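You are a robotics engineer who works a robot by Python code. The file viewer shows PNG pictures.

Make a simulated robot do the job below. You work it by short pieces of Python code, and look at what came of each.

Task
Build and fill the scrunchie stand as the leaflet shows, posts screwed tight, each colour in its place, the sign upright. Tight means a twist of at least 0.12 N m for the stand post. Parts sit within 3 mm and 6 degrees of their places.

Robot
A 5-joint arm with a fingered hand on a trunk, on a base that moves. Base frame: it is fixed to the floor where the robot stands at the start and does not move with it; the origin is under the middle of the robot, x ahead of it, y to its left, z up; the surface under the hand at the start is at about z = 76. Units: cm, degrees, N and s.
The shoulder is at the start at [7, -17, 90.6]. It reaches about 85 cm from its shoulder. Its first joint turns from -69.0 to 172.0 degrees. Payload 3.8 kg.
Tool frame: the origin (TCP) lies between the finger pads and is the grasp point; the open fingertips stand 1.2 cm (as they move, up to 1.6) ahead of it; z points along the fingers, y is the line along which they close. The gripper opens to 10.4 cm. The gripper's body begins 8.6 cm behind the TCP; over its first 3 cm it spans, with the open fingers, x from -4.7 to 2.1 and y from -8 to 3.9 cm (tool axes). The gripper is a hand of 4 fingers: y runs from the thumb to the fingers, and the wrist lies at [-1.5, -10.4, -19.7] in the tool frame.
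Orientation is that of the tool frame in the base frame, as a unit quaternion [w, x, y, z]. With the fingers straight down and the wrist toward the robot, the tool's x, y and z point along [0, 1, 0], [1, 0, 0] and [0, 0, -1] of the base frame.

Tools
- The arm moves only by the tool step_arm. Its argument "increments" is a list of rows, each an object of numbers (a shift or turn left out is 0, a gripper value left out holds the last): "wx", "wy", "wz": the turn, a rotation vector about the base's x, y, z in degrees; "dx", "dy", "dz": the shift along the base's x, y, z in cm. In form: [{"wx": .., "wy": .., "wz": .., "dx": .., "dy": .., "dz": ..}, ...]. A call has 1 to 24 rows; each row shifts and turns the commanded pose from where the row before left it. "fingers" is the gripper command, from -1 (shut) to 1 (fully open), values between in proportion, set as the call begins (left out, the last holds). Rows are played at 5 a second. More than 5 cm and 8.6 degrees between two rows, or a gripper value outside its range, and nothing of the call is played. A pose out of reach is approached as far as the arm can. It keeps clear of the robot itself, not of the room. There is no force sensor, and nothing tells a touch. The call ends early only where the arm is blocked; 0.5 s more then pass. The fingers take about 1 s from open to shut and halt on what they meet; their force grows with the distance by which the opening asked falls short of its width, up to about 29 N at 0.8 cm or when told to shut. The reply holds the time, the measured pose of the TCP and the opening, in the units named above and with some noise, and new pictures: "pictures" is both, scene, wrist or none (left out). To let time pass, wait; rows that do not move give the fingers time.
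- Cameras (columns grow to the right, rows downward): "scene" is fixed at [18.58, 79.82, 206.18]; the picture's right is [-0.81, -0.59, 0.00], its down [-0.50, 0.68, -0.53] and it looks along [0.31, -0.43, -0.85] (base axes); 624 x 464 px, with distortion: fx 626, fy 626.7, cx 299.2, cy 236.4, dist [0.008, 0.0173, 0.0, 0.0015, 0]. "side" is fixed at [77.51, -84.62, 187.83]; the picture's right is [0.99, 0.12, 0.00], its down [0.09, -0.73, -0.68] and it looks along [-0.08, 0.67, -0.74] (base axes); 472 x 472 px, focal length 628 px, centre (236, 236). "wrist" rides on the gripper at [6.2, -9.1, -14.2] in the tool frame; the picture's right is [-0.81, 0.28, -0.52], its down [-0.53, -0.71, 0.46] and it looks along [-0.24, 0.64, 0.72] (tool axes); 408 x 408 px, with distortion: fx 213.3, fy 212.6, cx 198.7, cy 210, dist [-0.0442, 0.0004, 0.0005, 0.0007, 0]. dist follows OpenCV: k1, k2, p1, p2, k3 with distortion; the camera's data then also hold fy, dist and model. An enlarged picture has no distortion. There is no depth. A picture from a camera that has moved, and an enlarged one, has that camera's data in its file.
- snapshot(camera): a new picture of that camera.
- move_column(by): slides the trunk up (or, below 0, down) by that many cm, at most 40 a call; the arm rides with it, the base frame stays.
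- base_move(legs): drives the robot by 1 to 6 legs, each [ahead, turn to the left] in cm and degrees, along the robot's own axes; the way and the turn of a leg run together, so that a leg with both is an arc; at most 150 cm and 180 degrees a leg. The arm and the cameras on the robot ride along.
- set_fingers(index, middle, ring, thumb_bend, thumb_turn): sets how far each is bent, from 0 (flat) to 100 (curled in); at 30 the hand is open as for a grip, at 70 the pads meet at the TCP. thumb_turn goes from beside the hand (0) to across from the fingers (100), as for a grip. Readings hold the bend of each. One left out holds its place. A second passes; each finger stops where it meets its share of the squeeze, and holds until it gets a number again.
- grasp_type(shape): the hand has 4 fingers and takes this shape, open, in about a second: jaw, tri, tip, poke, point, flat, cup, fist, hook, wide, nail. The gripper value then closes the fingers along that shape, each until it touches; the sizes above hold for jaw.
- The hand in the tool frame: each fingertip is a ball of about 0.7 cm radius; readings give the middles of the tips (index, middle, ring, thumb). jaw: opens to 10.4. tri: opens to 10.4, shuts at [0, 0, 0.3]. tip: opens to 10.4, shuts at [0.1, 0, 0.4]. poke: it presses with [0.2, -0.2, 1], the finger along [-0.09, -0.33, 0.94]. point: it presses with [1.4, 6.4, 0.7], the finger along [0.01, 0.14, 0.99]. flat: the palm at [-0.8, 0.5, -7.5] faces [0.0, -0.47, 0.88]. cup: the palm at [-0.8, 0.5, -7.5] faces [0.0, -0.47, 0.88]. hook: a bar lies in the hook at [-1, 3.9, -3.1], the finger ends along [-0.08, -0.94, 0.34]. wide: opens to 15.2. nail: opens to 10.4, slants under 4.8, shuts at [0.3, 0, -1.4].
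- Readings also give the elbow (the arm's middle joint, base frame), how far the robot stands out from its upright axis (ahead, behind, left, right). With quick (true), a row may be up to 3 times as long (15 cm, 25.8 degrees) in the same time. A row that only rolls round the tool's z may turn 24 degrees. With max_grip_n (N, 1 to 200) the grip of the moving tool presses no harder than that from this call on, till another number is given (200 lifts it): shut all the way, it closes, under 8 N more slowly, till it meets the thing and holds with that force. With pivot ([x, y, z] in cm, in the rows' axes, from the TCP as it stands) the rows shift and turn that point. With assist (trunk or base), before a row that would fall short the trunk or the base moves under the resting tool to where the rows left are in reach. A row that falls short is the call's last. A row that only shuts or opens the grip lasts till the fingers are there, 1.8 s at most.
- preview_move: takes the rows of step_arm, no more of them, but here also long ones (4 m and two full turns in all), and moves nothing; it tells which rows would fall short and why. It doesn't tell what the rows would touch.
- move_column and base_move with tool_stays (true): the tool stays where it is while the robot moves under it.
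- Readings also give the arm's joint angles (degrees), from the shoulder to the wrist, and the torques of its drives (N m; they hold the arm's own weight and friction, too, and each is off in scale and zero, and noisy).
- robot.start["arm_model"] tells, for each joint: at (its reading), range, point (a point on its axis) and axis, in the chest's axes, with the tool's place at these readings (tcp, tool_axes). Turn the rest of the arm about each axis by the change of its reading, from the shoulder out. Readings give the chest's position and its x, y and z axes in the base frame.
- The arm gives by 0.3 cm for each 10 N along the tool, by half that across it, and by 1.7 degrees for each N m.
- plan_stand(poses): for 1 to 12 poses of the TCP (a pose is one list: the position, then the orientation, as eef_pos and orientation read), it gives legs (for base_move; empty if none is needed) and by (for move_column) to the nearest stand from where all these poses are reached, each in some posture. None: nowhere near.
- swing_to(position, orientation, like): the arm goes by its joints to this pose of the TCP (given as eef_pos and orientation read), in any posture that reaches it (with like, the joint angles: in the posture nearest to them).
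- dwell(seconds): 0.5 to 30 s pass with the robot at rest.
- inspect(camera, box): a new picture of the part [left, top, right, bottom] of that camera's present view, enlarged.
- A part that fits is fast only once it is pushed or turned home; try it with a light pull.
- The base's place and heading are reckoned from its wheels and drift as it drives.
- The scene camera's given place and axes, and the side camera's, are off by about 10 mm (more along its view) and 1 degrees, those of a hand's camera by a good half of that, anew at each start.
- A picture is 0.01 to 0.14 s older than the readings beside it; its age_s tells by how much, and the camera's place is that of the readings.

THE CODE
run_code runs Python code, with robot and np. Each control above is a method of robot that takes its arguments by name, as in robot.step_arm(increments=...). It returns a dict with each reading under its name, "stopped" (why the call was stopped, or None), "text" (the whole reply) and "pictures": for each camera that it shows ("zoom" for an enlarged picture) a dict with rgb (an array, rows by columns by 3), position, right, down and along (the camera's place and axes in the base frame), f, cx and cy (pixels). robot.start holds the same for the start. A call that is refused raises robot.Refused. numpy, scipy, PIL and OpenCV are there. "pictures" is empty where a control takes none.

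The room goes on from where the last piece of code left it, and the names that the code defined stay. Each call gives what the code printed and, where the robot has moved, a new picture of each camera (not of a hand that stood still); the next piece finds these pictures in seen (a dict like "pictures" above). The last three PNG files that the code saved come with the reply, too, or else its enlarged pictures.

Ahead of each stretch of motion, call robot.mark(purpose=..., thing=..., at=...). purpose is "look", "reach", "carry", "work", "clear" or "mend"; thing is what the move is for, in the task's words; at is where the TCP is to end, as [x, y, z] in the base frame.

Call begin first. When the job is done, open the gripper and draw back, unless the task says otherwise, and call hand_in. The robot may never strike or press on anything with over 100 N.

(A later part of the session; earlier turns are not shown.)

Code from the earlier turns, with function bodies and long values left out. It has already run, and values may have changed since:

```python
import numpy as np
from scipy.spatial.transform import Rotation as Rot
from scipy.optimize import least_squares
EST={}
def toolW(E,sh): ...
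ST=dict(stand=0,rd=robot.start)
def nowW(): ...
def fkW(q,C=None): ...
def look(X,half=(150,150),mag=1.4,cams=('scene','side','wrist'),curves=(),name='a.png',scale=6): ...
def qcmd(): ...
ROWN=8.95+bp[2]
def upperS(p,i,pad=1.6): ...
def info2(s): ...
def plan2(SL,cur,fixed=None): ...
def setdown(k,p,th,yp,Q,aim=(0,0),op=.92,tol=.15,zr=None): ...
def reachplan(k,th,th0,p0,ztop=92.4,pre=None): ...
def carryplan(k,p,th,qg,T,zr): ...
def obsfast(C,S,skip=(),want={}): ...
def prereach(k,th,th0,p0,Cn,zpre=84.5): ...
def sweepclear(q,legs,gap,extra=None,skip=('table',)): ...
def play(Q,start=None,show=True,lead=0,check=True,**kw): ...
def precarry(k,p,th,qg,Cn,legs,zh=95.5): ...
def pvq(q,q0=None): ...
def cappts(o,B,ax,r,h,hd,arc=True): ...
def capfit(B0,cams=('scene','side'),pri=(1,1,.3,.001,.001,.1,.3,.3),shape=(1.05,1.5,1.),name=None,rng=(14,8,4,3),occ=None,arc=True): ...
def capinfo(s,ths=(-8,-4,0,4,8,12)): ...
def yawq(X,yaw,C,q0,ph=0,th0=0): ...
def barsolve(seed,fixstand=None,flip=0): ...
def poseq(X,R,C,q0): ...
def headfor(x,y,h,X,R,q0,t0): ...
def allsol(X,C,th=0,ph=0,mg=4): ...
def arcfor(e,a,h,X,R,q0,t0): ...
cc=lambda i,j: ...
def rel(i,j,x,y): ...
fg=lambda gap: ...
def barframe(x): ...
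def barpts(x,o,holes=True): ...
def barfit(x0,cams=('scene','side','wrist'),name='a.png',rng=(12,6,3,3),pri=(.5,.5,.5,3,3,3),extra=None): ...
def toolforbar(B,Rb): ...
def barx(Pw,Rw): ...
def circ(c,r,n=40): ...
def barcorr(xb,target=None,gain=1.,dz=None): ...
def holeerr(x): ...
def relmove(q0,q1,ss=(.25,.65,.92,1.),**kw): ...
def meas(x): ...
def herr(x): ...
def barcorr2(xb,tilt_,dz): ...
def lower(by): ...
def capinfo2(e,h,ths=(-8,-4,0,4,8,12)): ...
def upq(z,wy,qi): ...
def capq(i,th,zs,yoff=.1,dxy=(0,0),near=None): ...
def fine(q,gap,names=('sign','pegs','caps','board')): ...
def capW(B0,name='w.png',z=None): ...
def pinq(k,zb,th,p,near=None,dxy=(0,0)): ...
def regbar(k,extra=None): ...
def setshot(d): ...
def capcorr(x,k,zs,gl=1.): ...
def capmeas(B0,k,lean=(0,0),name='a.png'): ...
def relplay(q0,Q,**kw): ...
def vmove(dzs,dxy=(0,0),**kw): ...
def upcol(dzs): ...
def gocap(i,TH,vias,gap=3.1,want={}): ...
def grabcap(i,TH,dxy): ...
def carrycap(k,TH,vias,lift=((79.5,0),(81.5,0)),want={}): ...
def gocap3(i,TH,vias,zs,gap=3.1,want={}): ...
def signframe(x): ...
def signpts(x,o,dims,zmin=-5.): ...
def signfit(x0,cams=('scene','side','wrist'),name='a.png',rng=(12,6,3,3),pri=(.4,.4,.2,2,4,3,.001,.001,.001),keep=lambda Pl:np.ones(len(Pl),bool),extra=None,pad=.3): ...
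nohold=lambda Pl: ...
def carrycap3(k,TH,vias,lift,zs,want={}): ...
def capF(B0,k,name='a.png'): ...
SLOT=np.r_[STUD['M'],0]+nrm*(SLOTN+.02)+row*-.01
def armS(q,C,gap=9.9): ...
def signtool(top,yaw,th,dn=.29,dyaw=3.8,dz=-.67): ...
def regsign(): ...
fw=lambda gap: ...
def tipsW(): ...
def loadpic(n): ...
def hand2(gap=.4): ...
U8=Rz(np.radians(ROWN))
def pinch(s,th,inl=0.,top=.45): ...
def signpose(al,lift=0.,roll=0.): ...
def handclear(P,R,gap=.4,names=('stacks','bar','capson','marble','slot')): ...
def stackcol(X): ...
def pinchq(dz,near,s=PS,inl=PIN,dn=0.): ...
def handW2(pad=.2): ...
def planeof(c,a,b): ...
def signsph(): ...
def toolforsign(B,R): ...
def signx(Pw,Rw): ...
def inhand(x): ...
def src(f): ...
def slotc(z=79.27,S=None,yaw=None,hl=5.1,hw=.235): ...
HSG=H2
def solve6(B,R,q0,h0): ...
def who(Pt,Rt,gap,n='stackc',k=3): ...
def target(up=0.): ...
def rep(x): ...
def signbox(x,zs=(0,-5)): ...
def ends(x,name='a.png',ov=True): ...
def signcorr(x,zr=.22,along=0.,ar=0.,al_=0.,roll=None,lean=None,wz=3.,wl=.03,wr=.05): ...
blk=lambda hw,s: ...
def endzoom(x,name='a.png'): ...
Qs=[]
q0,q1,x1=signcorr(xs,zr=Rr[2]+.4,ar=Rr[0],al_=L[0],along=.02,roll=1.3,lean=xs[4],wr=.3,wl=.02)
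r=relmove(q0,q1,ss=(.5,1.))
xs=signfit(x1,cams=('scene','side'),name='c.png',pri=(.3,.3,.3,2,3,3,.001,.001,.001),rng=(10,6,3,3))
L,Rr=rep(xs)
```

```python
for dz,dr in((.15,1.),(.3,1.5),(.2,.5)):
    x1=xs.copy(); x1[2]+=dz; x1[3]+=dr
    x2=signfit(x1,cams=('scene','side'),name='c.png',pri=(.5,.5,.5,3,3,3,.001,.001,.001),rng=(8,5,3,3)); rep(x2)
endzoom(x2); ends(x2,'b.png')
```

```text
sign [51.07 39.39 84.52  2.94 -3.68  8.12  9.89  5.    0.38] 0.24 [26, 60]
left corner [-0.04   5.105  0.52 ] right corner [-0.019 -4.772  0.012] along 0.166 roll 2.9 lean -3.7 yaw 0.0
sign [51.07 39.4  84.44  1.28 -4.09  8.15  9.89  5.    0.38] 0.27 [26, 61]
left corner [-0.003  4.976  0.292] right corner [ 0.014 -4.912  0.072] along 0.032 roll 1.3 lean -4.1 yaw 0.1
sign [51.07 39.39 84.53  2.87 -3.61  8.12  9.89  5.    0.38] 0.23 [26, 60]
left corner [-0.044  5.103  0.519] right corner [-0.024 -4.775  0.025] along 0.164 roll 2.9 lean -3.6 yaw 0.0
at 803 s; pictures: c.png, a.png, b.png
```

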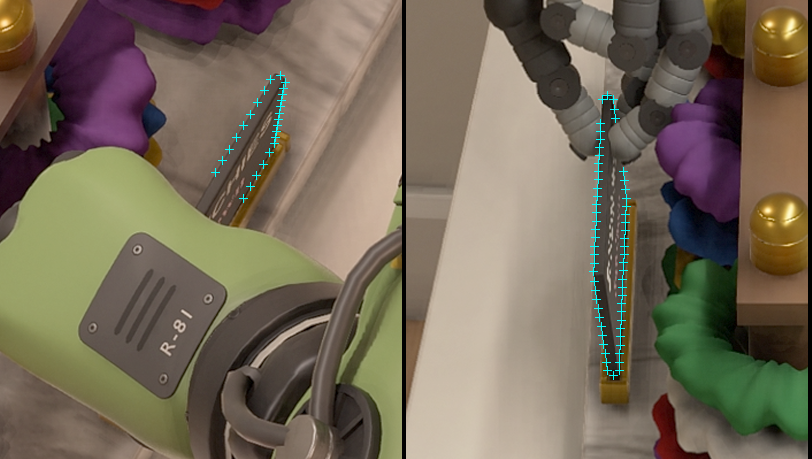

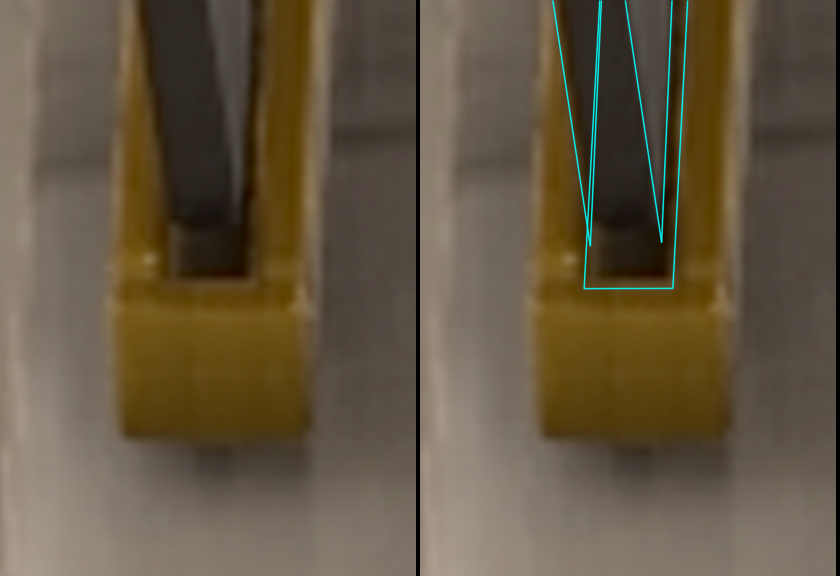

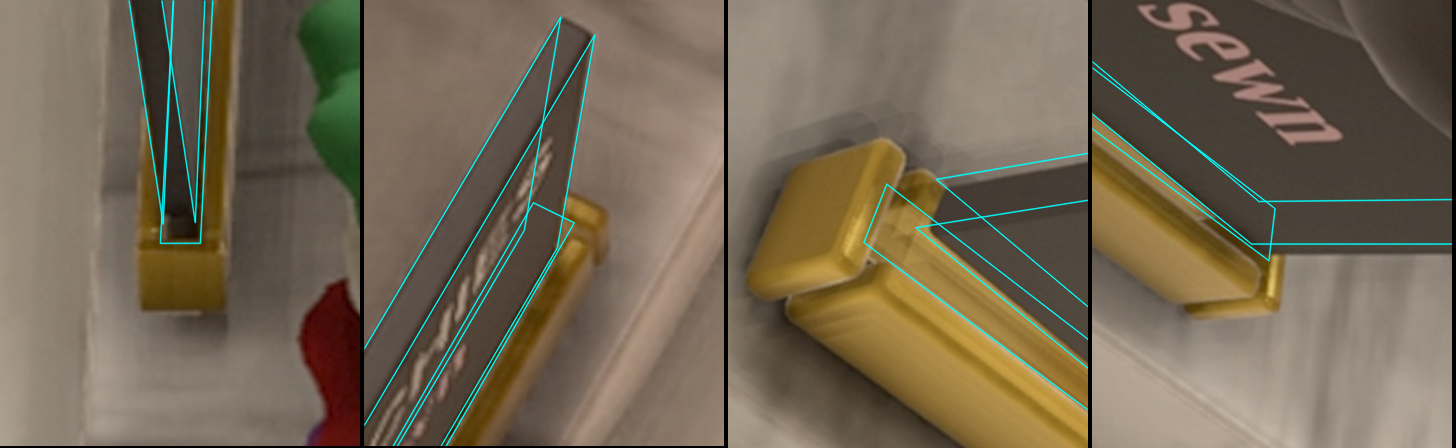

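```python
xs=x2
robot.mark(purpose='carry',thing='sign',at=[float(v) for v in (nowW()[0]-[0,0,.4]).round(1)])
r=lower(-.4); x1=xs.copy(); x1[2]-=.35
def fit2(x1,keep=lambda Pl:Pl[:,2]>-4.2):
    for dr in(0,-1.5):
        x=x1.copy(); x[3]+=dr; x=signfit(x,cams=('scene','side'),name='c.png',pri=(.4,.4,.4,3,3,3,.001,.001,.001),rng=(9,5,3,3),keep=keep); rep(x)
    return x
xs=fit2(x1); ends(xs,'b.png',False); endzoom(xs)
```

```text
t 803.9 None gap 0.01 tq [ 5.35 11.25  3.08 -0.39  0.04] err [-0.19  0.08  0.04] chest 134.23 [[0.93, 0.47, 0.42], [-0.87, 0.56, 0.41], [-2.42, -0.42, -6.53], [0.01, -0.87, 0.43]]
sign [51.07 39.41 84.14  1.99 -3.81  8.14  9.89  5.    0.38] 0.04 [19, 35]
left corner [-0.03   5.046  0.059] right corner [-0.01  -4.838 -0.284] along 0.104 roll 2.0 lean -3.8 yaw 0.0
sign [51.06 39.41 84.14  1.9  -3.82  8.15  9.89  5.    0.38] 0.03 [19, 34]
left corner [-0.03   5.041  0.05 ] right corner [-0.009 -4.844 -0.278] along 0.099 roll 1.9 lean -3.8 yaw 0.1
at 804 s; pictures: scene, wrist, side, c.png, b.png, a.png
```

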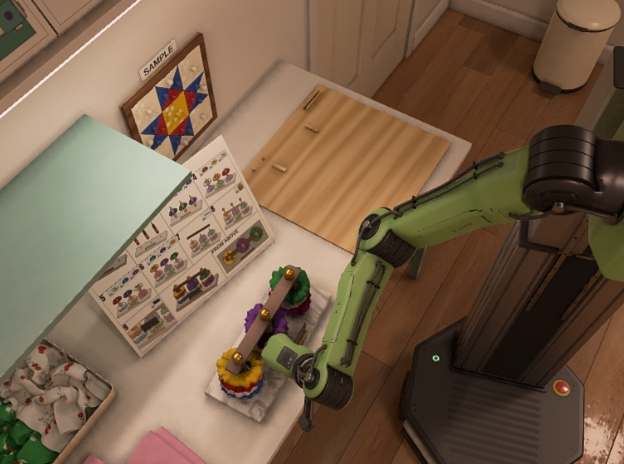

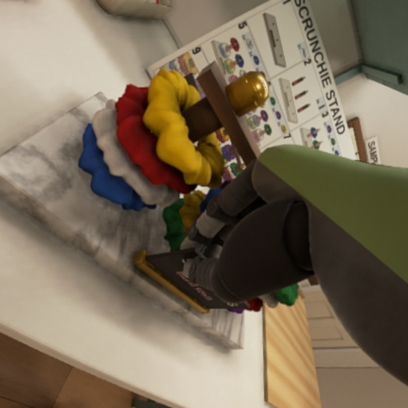

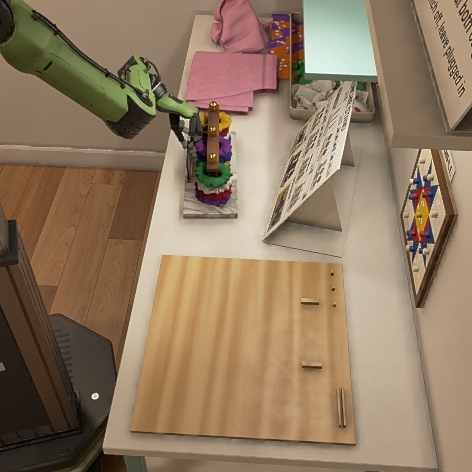

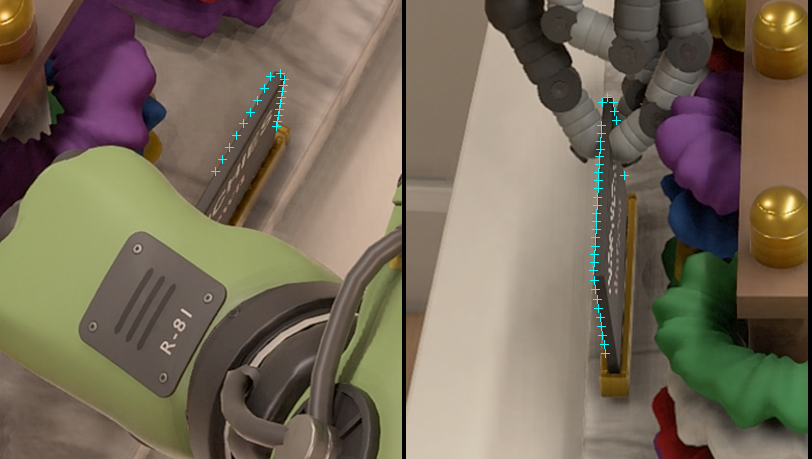

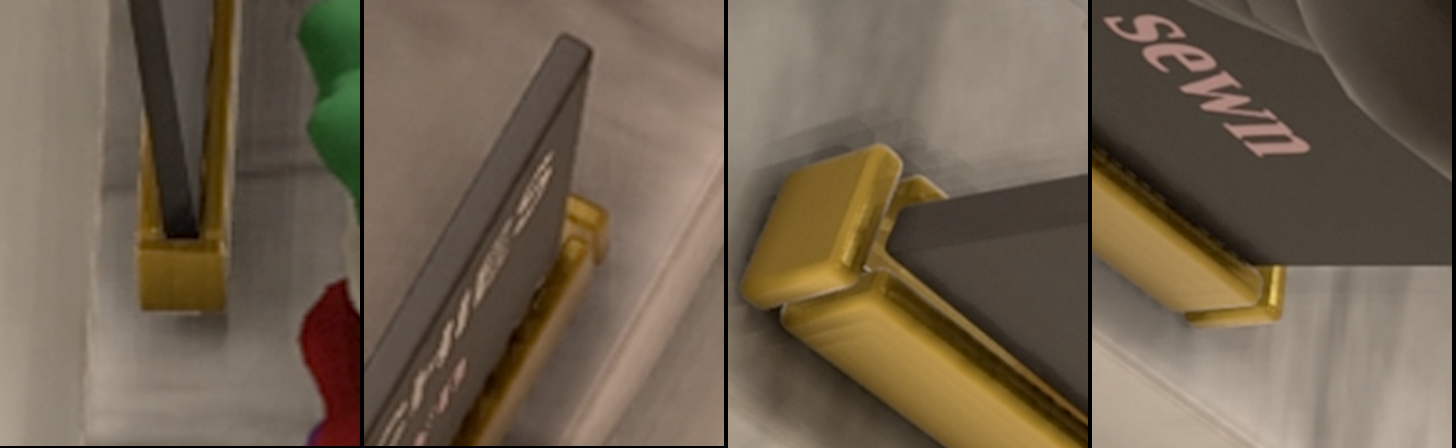

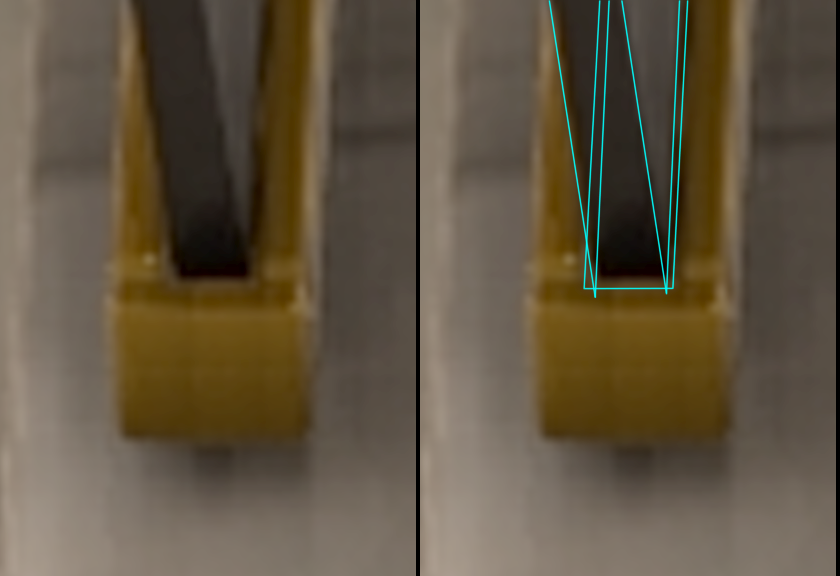

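```python
Qs=[]
for zr,ro,le in((-.45,1.6,-3.4),(-.68,1.2,-2.8),(-.88,.7,-2.4),(-.96,.3,-2.2)):
    q0,q1,x1=signcorr(xs,zr=zr,ar=.035,al_=.03,along=.03,roll=ro,lean=le,wr=.1,wl=.1); Qs.append(q1)
# true hand pose = reading + offset seen by the cameras
Pw,Rw=toolW(EST,ST['shot']); B,R=signframe(xs); off=B-(Pw+Rw@HSG['p']); print('off',(off@U8).round(2))
Pq,Rq=fkW(q1); P0,R0=fkW(q0); Pe=Pw+off+(Pq-P0); Re=Rq@R0.T@Rw
print(who(Pe,Re,-.2),who(Pe,Re,.9),handclear(Pe,Re,.9,('bar','capson')))
```

```text
dq [ 0.37 -0.17 -0.91  0.31 -0.43] dP [ 0.079 -0.038 -0.23 ]
left corner [ 0.029  4.973 -0.191] right corner [ 0.035 -4.913 -0.45 ] along 0.03 roll 1.5 lean -3.6 yaw -0.0
dq [ 0.92 -0.43 -2.03  0.81 -1.15] dP [ 0.115 -0.001 -0.53 ]
left corner [ 0.029  4.974 -0.503] right corner [ 0.035 -4.914 -0.68 ] along 0.03 roll 1.0 lean -3.1 yaw 0.0
dq [ 1.46 -0.66 -3.11  1.25 -1.85] dP [ 0.148  0.036 -0.799]
left corner [ 0.029  4.975 -0.784] right corner [ 0.035 -4.915 -0.88 ] along 0.03 roll 0.6 lean -2.6 yaw 0.0
dq [ 1.83 -0.79 -3.78  1.44 -2.35] dP [ 0.17   0.063 -0.931]
left corner [ 0.029  4.975 -0.925] right corner [ 0.035 -4.915 -0.96 ] along 0.03 roll 0.2 lean -2.4 yaw 0.0
off [0.01 0.12 0.13]
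[(33, 0.21, [3.0, 4.0, 86.2]), (34, 0.24, [3.2, 4.1, 86.5]), (35, 0.24, [3.2, 4.1, 86.5])] [(33, -0.0, [3.3, 4.0, 86.2]), (32, 0.0, [3.1, 3.8, 85.8]), (35, 0.08, [3.5, 4.1, 86.6])] {'bar': 1.13, 'capson': 2.75}
at 804 s; pictures: none, as the robot has not moved
```

```python
robot.mark(purpose='work',thing='sign',at=[float(v) for v in (fkW(q1)[0]).round(1)])
r=relplay(q0,Qs); print(r['fingertips'])
xs=fit2(x1,keep=lambda Pl:Pl[:,2]>-3.8); ends(xs,'b.png',False); endzoom(xs)
```

```text
t 805.2 gap 0.01 q [  -3.7   40.3   78.7 -106.1   88.6] tq [4.61 7.67 2.72 0.38 0.17] err [-0.16  0.    0.5 ] [-0.11 -0.07  0.03] world [50.96 42.99 83.22] yaw 6.5
[[0.84, 0.49, 0.46], [-0.78, 0.59, 0.37], [-2.42, -0.42, -6.53], [-0.28, -0.87, 0.31]]
sign [51.22 39.23 83.81  5.8  -2.84  8.24  9.89  5.    0.38] 0.11 [19, 30]
left corner [-0.003  5.155  0.076] right corner [ 0.047 -4.685 -0.923] along 0.235 roll 5.8 lean -2.8 yaw 0.1
sign [51.22 39.22 83.82  5.86 -2.97  8.2   9.89  5.    0.38] 0.12 [19, 31]
left corner [0.013 5.151 0.083] right corner [ 0.058 -4.687 -0.926] along 0.232 roll 5.9 lean -3.0 yaw 0.1
at 805 s; pictures: scene, wrist, side, c.png, b.png, a.png
```

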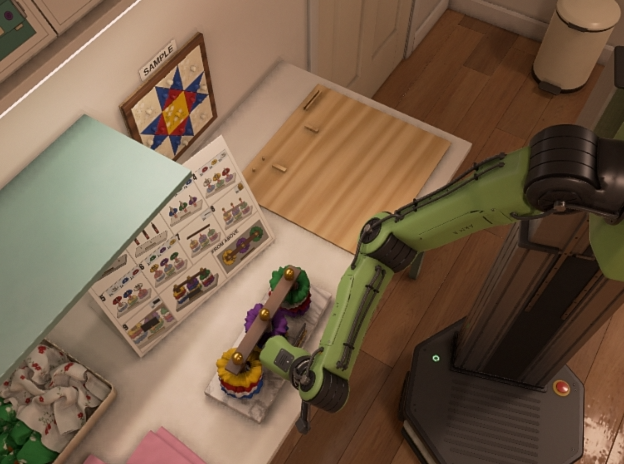

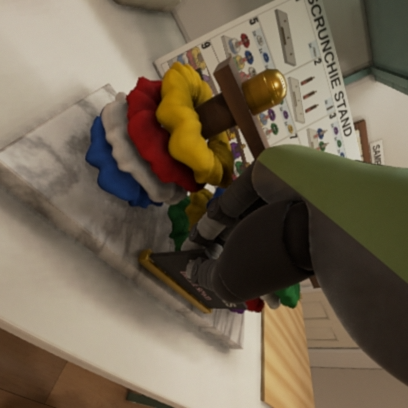

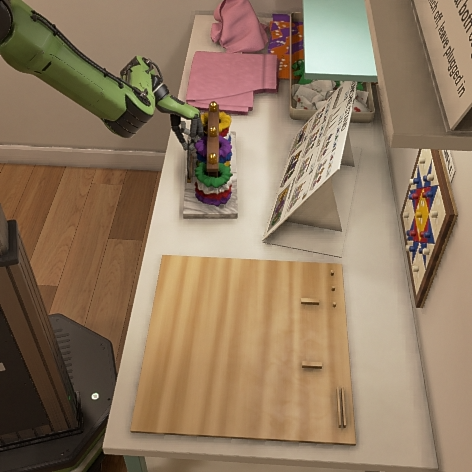

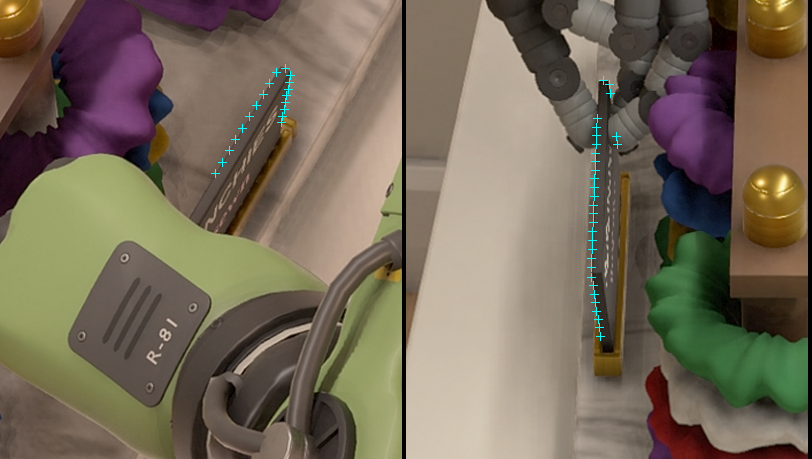

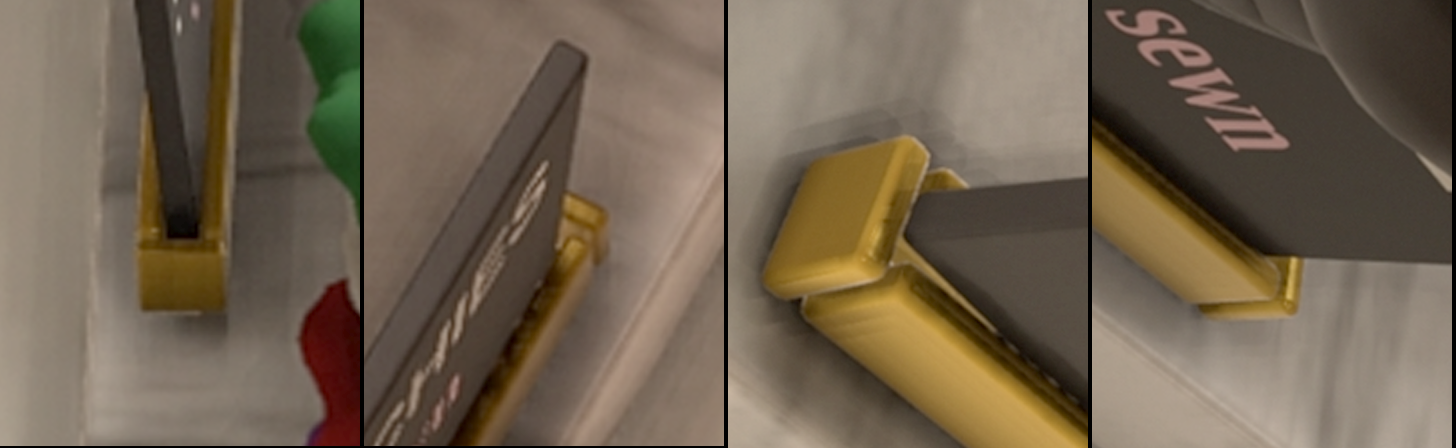

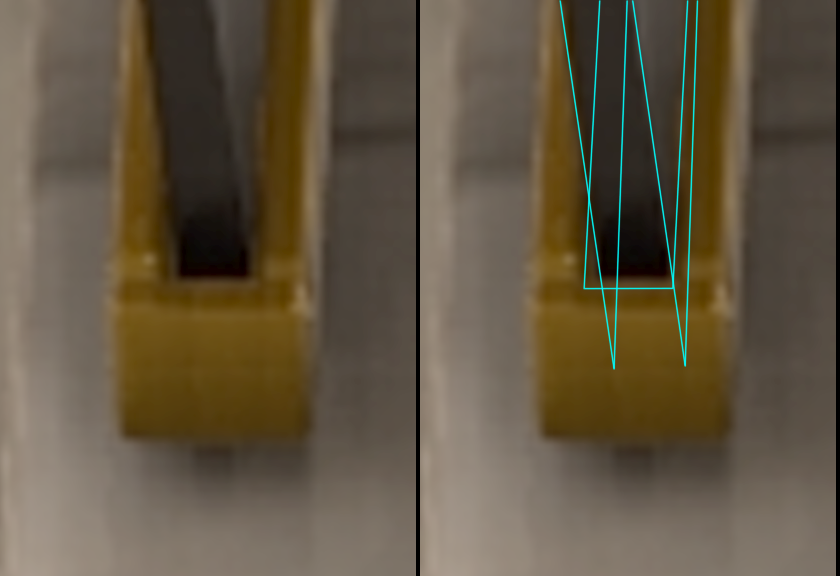

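```python
q0,q1,x1=signcorr(xs,zr=-.926+.18,ar=.058,al_=.03,along=.232-.3,roll=xs[3],lean=xs[4],wr=.1,wl=.1)
robot.mark(purpose='mend',thing='sign',at=[float(v) for v in (fkW(q1)[0]).round(1)])
r=relmove(q0,q1,ss=(.5,1.)); print(r['fingertips'])
x1=xs.copy(); x1[2]-=.15; x1[3]-=1.
xs=fit2(x1,keep=lambda Pl:Pl[:,2]>-3.8); ends(xs,'b.png',False); endzoom(xs)
```

```text
dq [-0.39  0.11  0.53 -0.64  0.33] dP [ 0.002 -0.286  0.149]
left corner [0.029 4.853 0.224] right corner [ 0.058 -4.989 -0.746] along -0.068 roll 5.6 lean -3.3 yaw 0.0
t 805.9 gap 0.01 q [  -4.2   40.4   79.3 -106.3   89.1] tq [ 2.38  9.63  2.63 -0.69  0.02] err [-0.22  0.25  0.12] [ 0.17 -0.14  0.25] world [50.94 42.95 82.99] yaw 6.4
[[0.72, 0.38, 0.35], [-0.75, 0.54, 0.29], [-2.42, -0.42, -6.53], [-0.03, -0.91, 0.15]]
sign [51.11 39.19 83.82  5.88 -3.91  8.29  9.89  5.    0.38] 0.07 [20, 34]
left corner [-0.037  5.137  0.094] right corner [ 0.031 -4.701 -0.918] along 0.218 roll 5.9 lean -3.9 yaw 0.2
sign [51.1  39.19 83.82  5.75 -3.87  8.32  9.89  5.    0.38] 0.2 [20, 33]
left corner [-0.045  5.13   0.082] right corner [ 0.028 -4.71  -0.907] along 0.21 roll 5.7 lean -3.9 yaw 0.2
at 806 s; pictures: scene, wrist, side, c.png, b.png, a.png
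```

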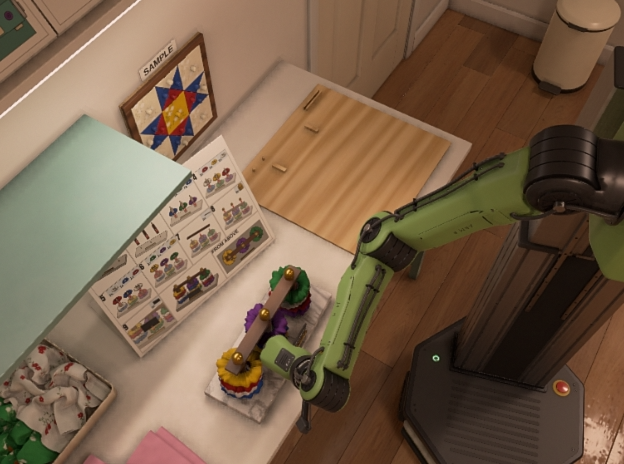

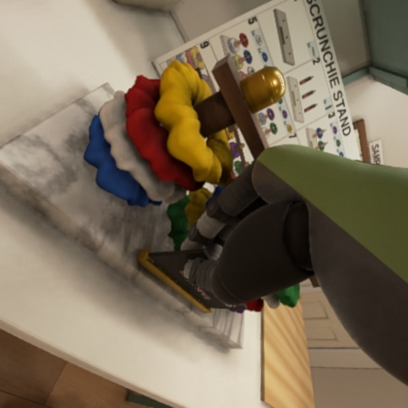

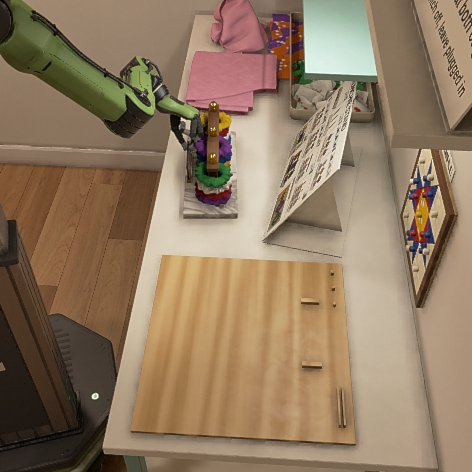

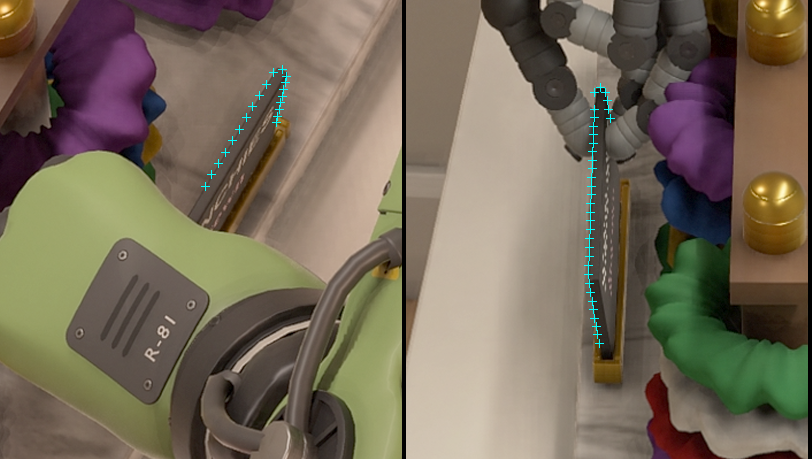

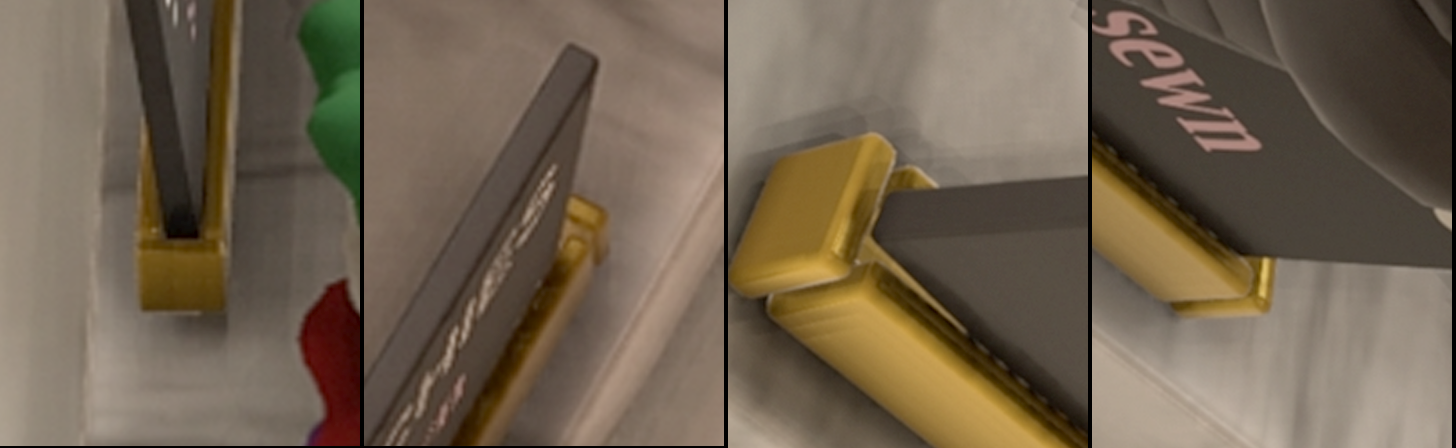

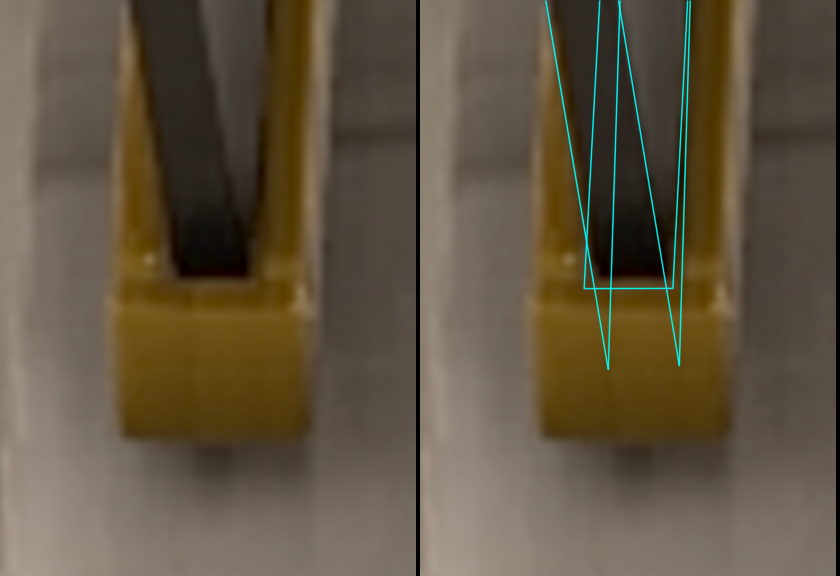

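```python
q0,q1,x1=signcorr(xs,zr=-.907+.35,ar=.05,al_=.0,along=.21-.04,roll=xs[3]-.5,lean=xs[4],wr=.1,wl=.1)
robot.mark(purpose='mend',thing='sign',at=[float(v) for v in (fkW(q1)[0]).round(1)])
r=relmove(q0,q1,ss=(.45,.8,1.)); print(r['fingertips'])
x1=xs.copy(); x1[:3]+=U8[:,1]*-.15; x1[3]-=.5
xs=fit2(x1,keep=lambda Pl:Pl[:,2]>-3.8); ends(xs,'b.png',False); endzoom(xs)
```

```text
dq [ 0.39  0.12 -0.16 -0.76 -0.41] dP [ 0.046 -0.003  0.274]
left corner [-0.     5.095  0.337] right corner [ 0.05  -4.755 -0.557] along 0.17 roll 5.2 lean -4.0 yaw 0.1
t 806.8 gap 0.01 q [  -4.    40.4   78.9 -106.8   89.1] tq [ 4.42 12.33  3.3  -0.56  0.04] err [-0.1   0.07  0.08] [ 0.33 -0.21  0.01] world [51.1  42.78 83.22] yaw 5.9
[[0.72, 0.38, 0.35], [-0.79, 0.64, 0.42], [-2.42, -0.42, -6.53], [0.07, -0.94, 0.27]]
sign [51.28 39.01 83.83  5.65 -2.64  7.9   9.89  5.    0.38] 0.19 [20, 32]
left corner [0.038 4.913 0.076] right corner [ 0.028 -4.929 -0.897] along -0.008 roll 5.6 lean -2.6 yaw -0.2
sign [51.14 39.31 84.1  -0.58 -4.88  7.2   9.89  5.    0.38] 0.31 [20, 32]
left corner [ 0.217  4.712 -0.204] right corner [ 0.059 -5.176 -0.104] along -0.232 roll -0.6 lean -4.9 yaw -0.9
at 807 s; pictures: scene, wrist, side, c.png, b.png, a.png
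```

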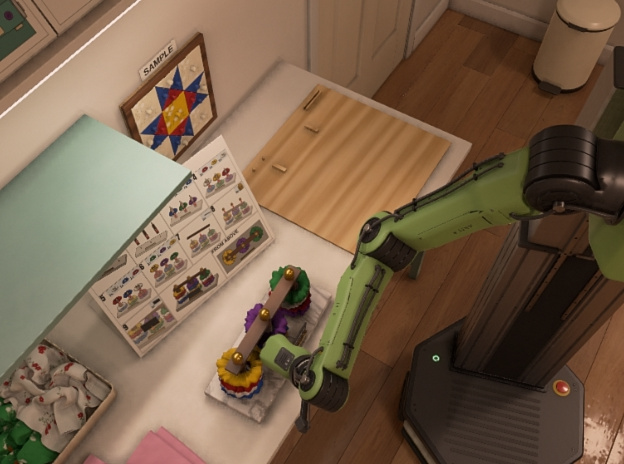

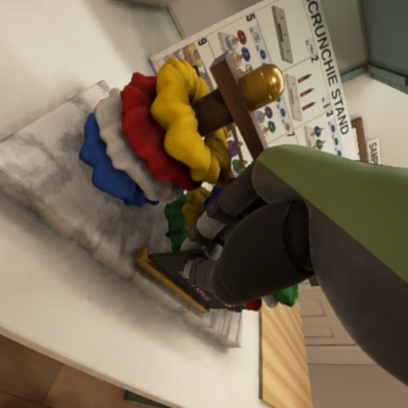

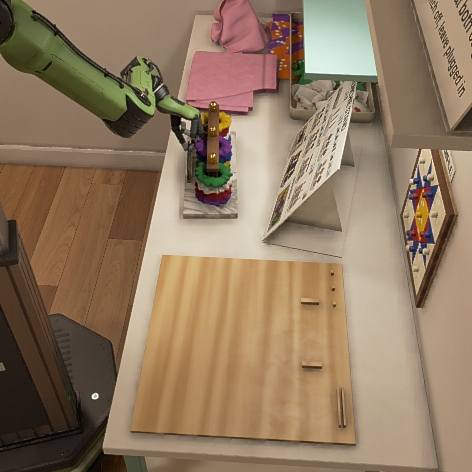

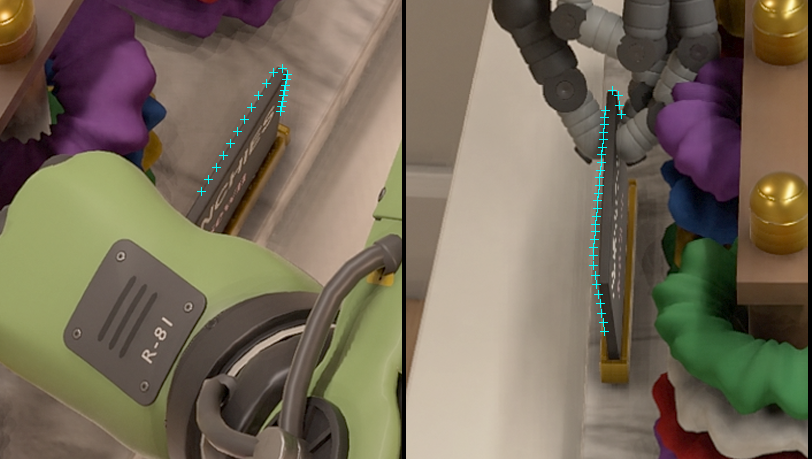

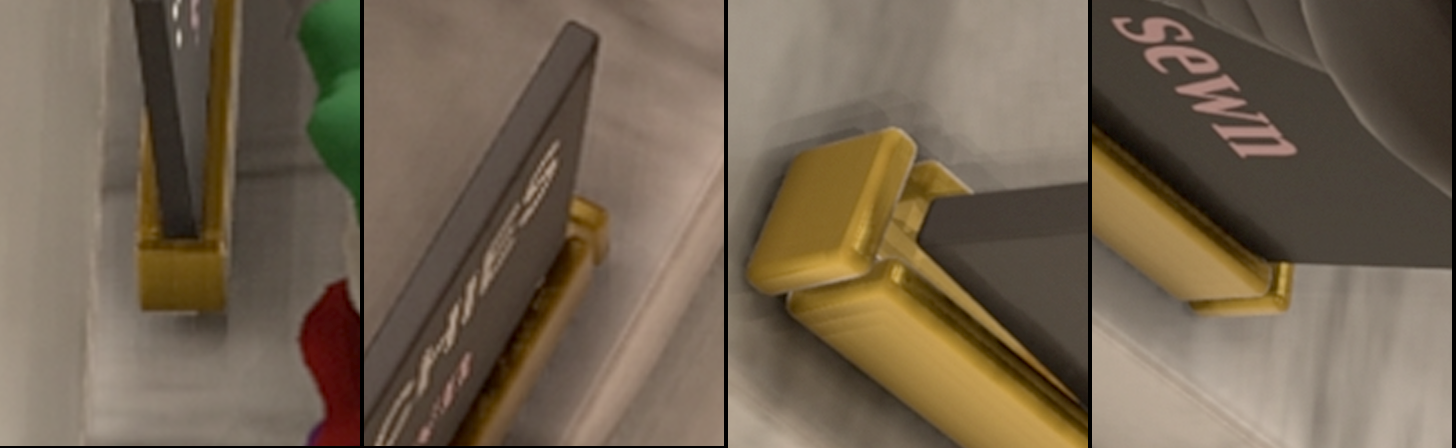

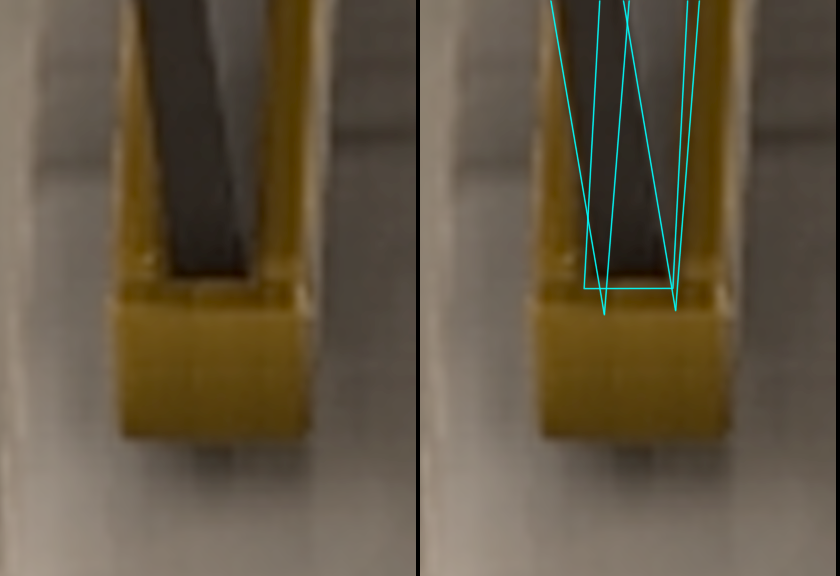

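```python
x1=np.r_[51.28,39.01,83.83,5.65,-2.64,7.9]
xs=signfit(x1,cams=('scene','side'),name='c.png',pri=(.2,.2,.2,1,2,2,.001,.001,.001),rng=(5,3,3),keep=lambda Pl:Pl[:,2]>-3.8); rep(xs); H2=inhand(xs)
def handmove(ds,wrot=(.05,.05,.3)):
    """TCP shifts in slot axes from the commanded pose; turn kept as small as the 5 joints allow"""
    q0=qcmd(); P0,R0=fkW(q0); out=[]; q=q0
    for d in ds:
        def f(q):
            P,R=fkW(q); return np.r_[((P-P0)@U8-d)*10,(np.degrees(Rot.from_matrix(R@R0.T).as_rotvec())@U8)*wrot]
        q=least_squares(f,q).x; out.append(q); P,R=fkW(q); print((q-q0).round(2),((P-P0)@U8).round(2),(np.degrees(Rot.from_matrix(R@R0.T).as_rotvec())@U8).round(1))
    return q0,out
q0,Qs=handmove([(0,.03,-.25),(0.01,.16,-.55),(0.02,.27,-.8),(0.02,.3,-.92)],wrot=(.05,.1,.3))
Pw,Rw=toolW(EST,ST['shot']); Pq,Rq=fkW(Qs[-1]); P0,R0=fkW(q0); Pe=Pw+(Pq-P0); Re=Rq@R0.T@Rw
print(who(Pw,Rw,-.2)); print(who(Pe,Re,-.2),who(Pe,Re,.9),handclear(Pe,Re,.9,('bar','capson','slot','marble')))
look(np.r_[SLOT[:2],85]+U8@[2.5,4.5,0],half=(110,110),mag=2.4,name='a.png')
```

```text
sign [51.28 38.99 83.82  5.84 -2.68  7.95  9.89  5.    0.38] 0.23 [20, 34]
left corner [0.034 4.912 0.082] right corner [ 0.033 -4.927 -0.924] along -0.008 roll 5.8 lean -2.7 yaw -0.1
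   tips in sign [[0.76, 4.12, -1.63], [0.93, 2.79, -0.89], [-0.6, 3.64, -1.34]] turn in hand [ 4.8 -0.   0.6]
[ 0.04 -0.15 -0.38  0.56  0.17] [ 0.    0.03 -0.25] [ 0.2  0.1 -0. ]
[ 0.23 -0.34 -0.98  1.33  0.33] [ 0.01  0.16 -0.55] [ 0.6  0.3 -0. ]
[ 0.39 -0.5  -1.49  1.97  0.45] [ 0.02  0.27 -0.8 ] [ 0.9  0.5 -0. ]
[ 0.44 -0.57 -1.7   2.26  0.52] [ 0.02  0.3  -0.92] [ 1.1  0.6 -0. ]
[(32, -0.11, [2.8, 3.4, 86.1]), (33, -0.08, [3.0, 3.6, 86.5]), (31, -0.03, [2.6, 3.2, 85.8])]
[(34, -0.08, [3.3, 3.9, 86.0]), (35, -0.08, [3.3, 3.9, 86.0]), (33, -0.01, [3.1, 3.8, 85.6])] [(34, -0.27, [3.6, 3.9, 86.0]), (35, -0.27, [3.6, 3.9, 86.0]), (33, -0.23, [3.4, 3.8, 85.6])] {'bar': 1.14, 'capson': 2.76, 'slot': 1.93, 'marble': 2.66}
at 807 s; pictures: c.png, a.png
```

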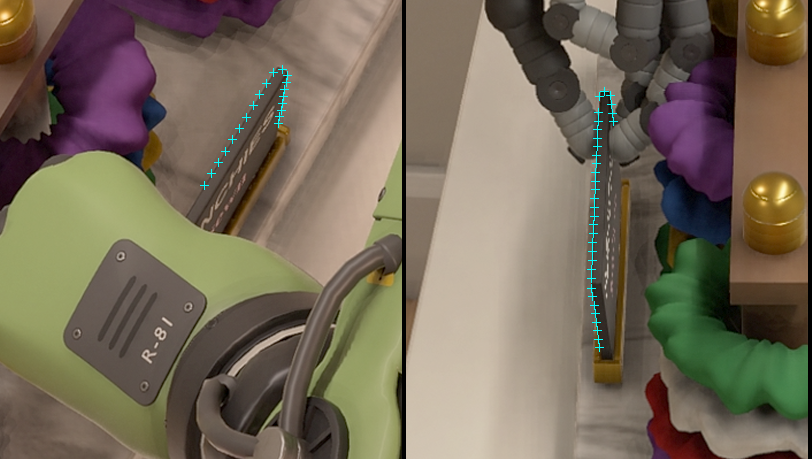

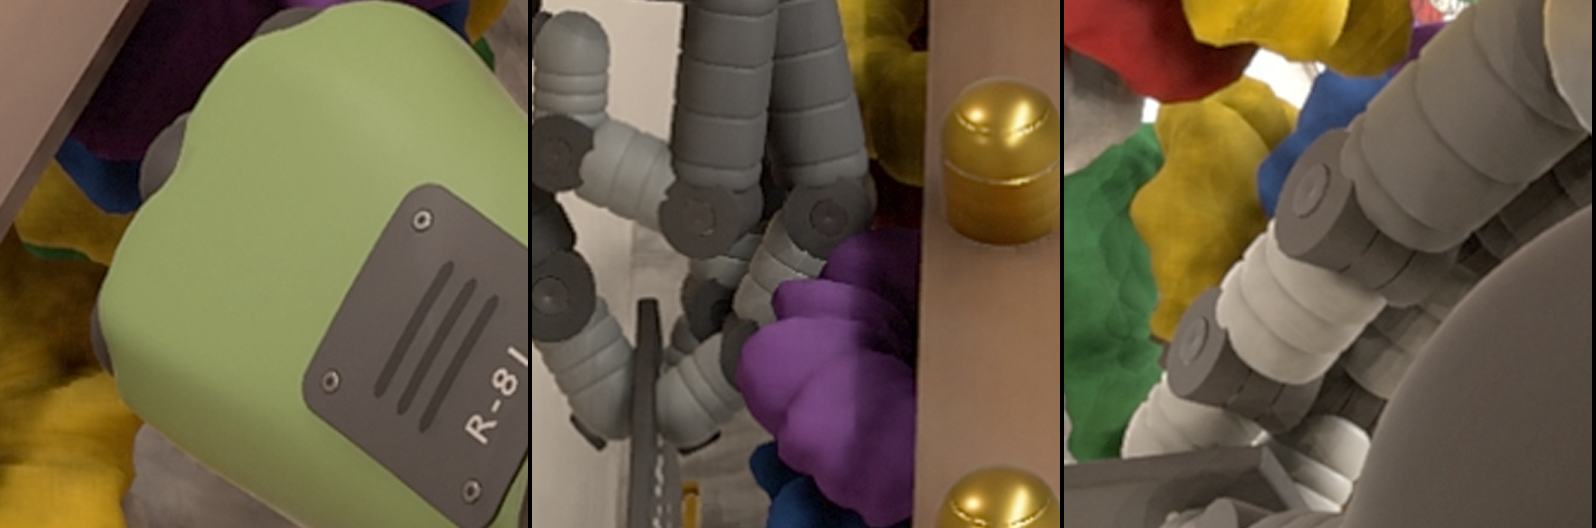

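```python
def handmove(ds,rots,wrot=(.05,.05,.3),quiet=False):
    q0=qcmd(); P0,R0=fkW(q0); out=[]; q=q0
    for d,ro in zip(ds,rots):
        def f(q):
            P,R=fkW(q); return np.r_[((P-P0)@U8-d)*10,(np.degrees(Rot.from_matrix(R@R0.T).as_rotvec())@U8-ro)*wrot]
        q=least_squares(f,q).x; out.append(q); P,R=fkW(q)
        if not quiet: print((q-q0).round(2),((P-P0)@U8).round(2),(np.degrees(Rot.from_matrix(R@R0.T).as_rotvec())@U8).round(1))
    return q0,out
for ro in(2,0,-2,-4):
  for yw in(0,3,6):
    q0,Qs=handmove([(0.0,.3,-.92)],[(ro,0,yw)],wrot=(.5,.02,.5))
    Pq,Rq=fkW(Qs[-1]); Pe=Pw+(Pq-P0); Re=Rq@R0.T@Rw; print('    ',who(Pe,Re,-.2,k=1),who(Pe,Re,.8,k=1))
```

```text
[-0.23 -0.47 -0.82  2.51  1.62] [ 0.    0.3  -0.92] [ 2.   0.2 -0. ]
     [(34, -0.1, [3.3, 3.9, 86.0])] [(34, -0.27, [3.6, 3.9, 86.0])]
[-1.77 -0.08  1.05  3.85  0.24] [ 0.    0.3  -0.92] [2.  0.7 3. ]
     [(34, 0.02, [3.3, 4.1, 86.0])] [(34, -0.14, [3.6, 4.1, 86.0])]
[-3.32  0.32  2.85  5.28 -1.09] [ 0.    0.3  -0.92] [2.  1.2 6. ]
     [(34, 0.15, [3.3, 4.2, 85.9])] [(34, 0.01, [3.6, 4.2, 86.0])]
[ 1.18 -0.71 -2.63  1.95 -0.74] [ 0.    0.3  -0.92] [ 0.   1.1 -0. ]
     [(34, -0.04, [3.3, 4.0, 85.9])] [(34, -0.21, [3.6, 4.0, 86.0])]
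[-0.37 -0.35 -0.67  3.22 -2.13] [ 0.    0.3  -0.92] [0.  1.6 3. ]
     [(34, 0.09, [3.3, 4.2, 85.9])] [(34, -0.06, [3.6, 4.2, 85.9])]
[-1.92  0.03  1.21  4.58 -3.47] [ 0.    0.3  -0.92] [0. 2. 6.]
     [(16, 0.22, [2.9, 6.6, 86.7])] [(34, 0.1, [3.6, 4.4, 85.9])]
[ 2.62 -0.94 -4.54  1.46 -3.12] [ 0.    0.3  -0.92] [-2.   2.1 -0. ]
     [(34, 0.03, [3.4, 4.1, 85.9])] [(34, -0.13, [3.7, 4.1, 85.9])]
[ 1.06 -0.61 -2.49  2.66 -4.52] [ 0.    0.3  -0.92] [-2.   2.5  3. ]
     [(16, 0.06, [3.1, 6.6, 86.5])] [(16, -0.05, [3.3, 6.6, 86.5])]
[-0.5  -0.25 -0.52  3.94 -5.87] [ 0.    0.3  -0.92] [-2.   2.9  6. ]
     [(16, 0.03, [3.0, 6.8, 86.5])] [(16, -0.09, [3.1, 6.8, 86.5])]
[ 4.1  -1.16 -6.56  1.04 -5.53] [ 0.    0.3  -0.92] [-4.   3.2 -0. ]
     [(16, -0.1, [3.3, 6.6, 86.4])] [(16, -0.2, [3.5, 6.6, 86.4])]
[ 2.52 -0.86 -4.42  2.16 -6.93] [ 0.    0.3  -0.92] [-4.   3.6  3. ]
     [(16, -0.14, [3.2, 6.8, 86.4])] [(16, -0.25, [3.3, 6.8, 86.4])]
[ 0.95 -0.53 -2.36  3.37 -8.28] [ 0.    0.3  -0.92] [-4.   3.9  6. ]
     [(16, -0.16, [3.0, 6.9, 86.3])] [(16, -0.29, [3.2, 6.9, 86.4])]
at 807 s; pictures: none, as the robot has not moved
```

```python
q0,Qs=handmove([(0,.03,-.27),(0,.15,-.55),(0,.27,-.8),(0,.31,-.95)],[(0,0,0),(0,0,.3),(0,0,1),(0,0,1.5)],wrot=(.5,.02,.5))
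robot.mark(purpose='work',thing='sign',at=[float(v) for v in (fkW(Qs[-1])[0]).round(1)])
r=relplay(q0,Qs); print(r['fingertips'])
def fit3(xg,keep=lambda Pl:Pl[:,2]>-3.8):
    x=signfit(xg,cams=('scene','side'),name='c.png',pri=(.3,.3,.3,2,3,2,.001,.001,.001),rng=(9,5,3,3),keep=keep); rep(x); return x
B,R=signpose(2.5,0,0); xg=np.r_[B,0.3,-2.5,ROWN]
xs=fit3(xg); ends(xs,'b.png',False)
```

```text
[ 0.22 -0.2  -0.64  0.53 -0.13] [ 0.    0.03 -0.27] [ 0.   0.3 -0. ]
[ 0.48 -0.38 -1.3   1.27 -0.54] [ 0.    0.15 -0.55] [0.  0.7 0.3]
[ 0.53 -0.5  -1.64  2.12 -1.12] [ 0.    0.27 -0.8 ] [0.  1.1 1. ]
[ 0.45 -0.56 -1.73  2.64 -1.46] [ 0.    0.31 -0.95] [0.  1.4 1.5]
t 807.9 gap 0.02 q [  -3.3   39.9   77.1 -104.6   87.6] tq [ 3.73 11.15  3.6  -0.25  0.12] err [-0.08  0.14  0.11] [-0.05 -0.22 -0.24] world [51.09 43.16 82.3 ] yaw 7.2
[[0.72, 0.38, 0.35], [-0.82, 0.53, 0.32], [-2.42, -0.42, -6.53], [0.13, -0.91, 0.28]]
sign [51.17 39.44 83.4   0.33 -2.7   8.21  9.89  5.    0.38] 0.18 [20, 34]
left corner [-0.015  4.922 -0.834] right corner [ 0.007 -4.967 -0.892] along -0.023 roll 0.3 lean -2.7 yaw 0.1
at 808 s; pictures: scene, wrist, side, c.png, b.png
```

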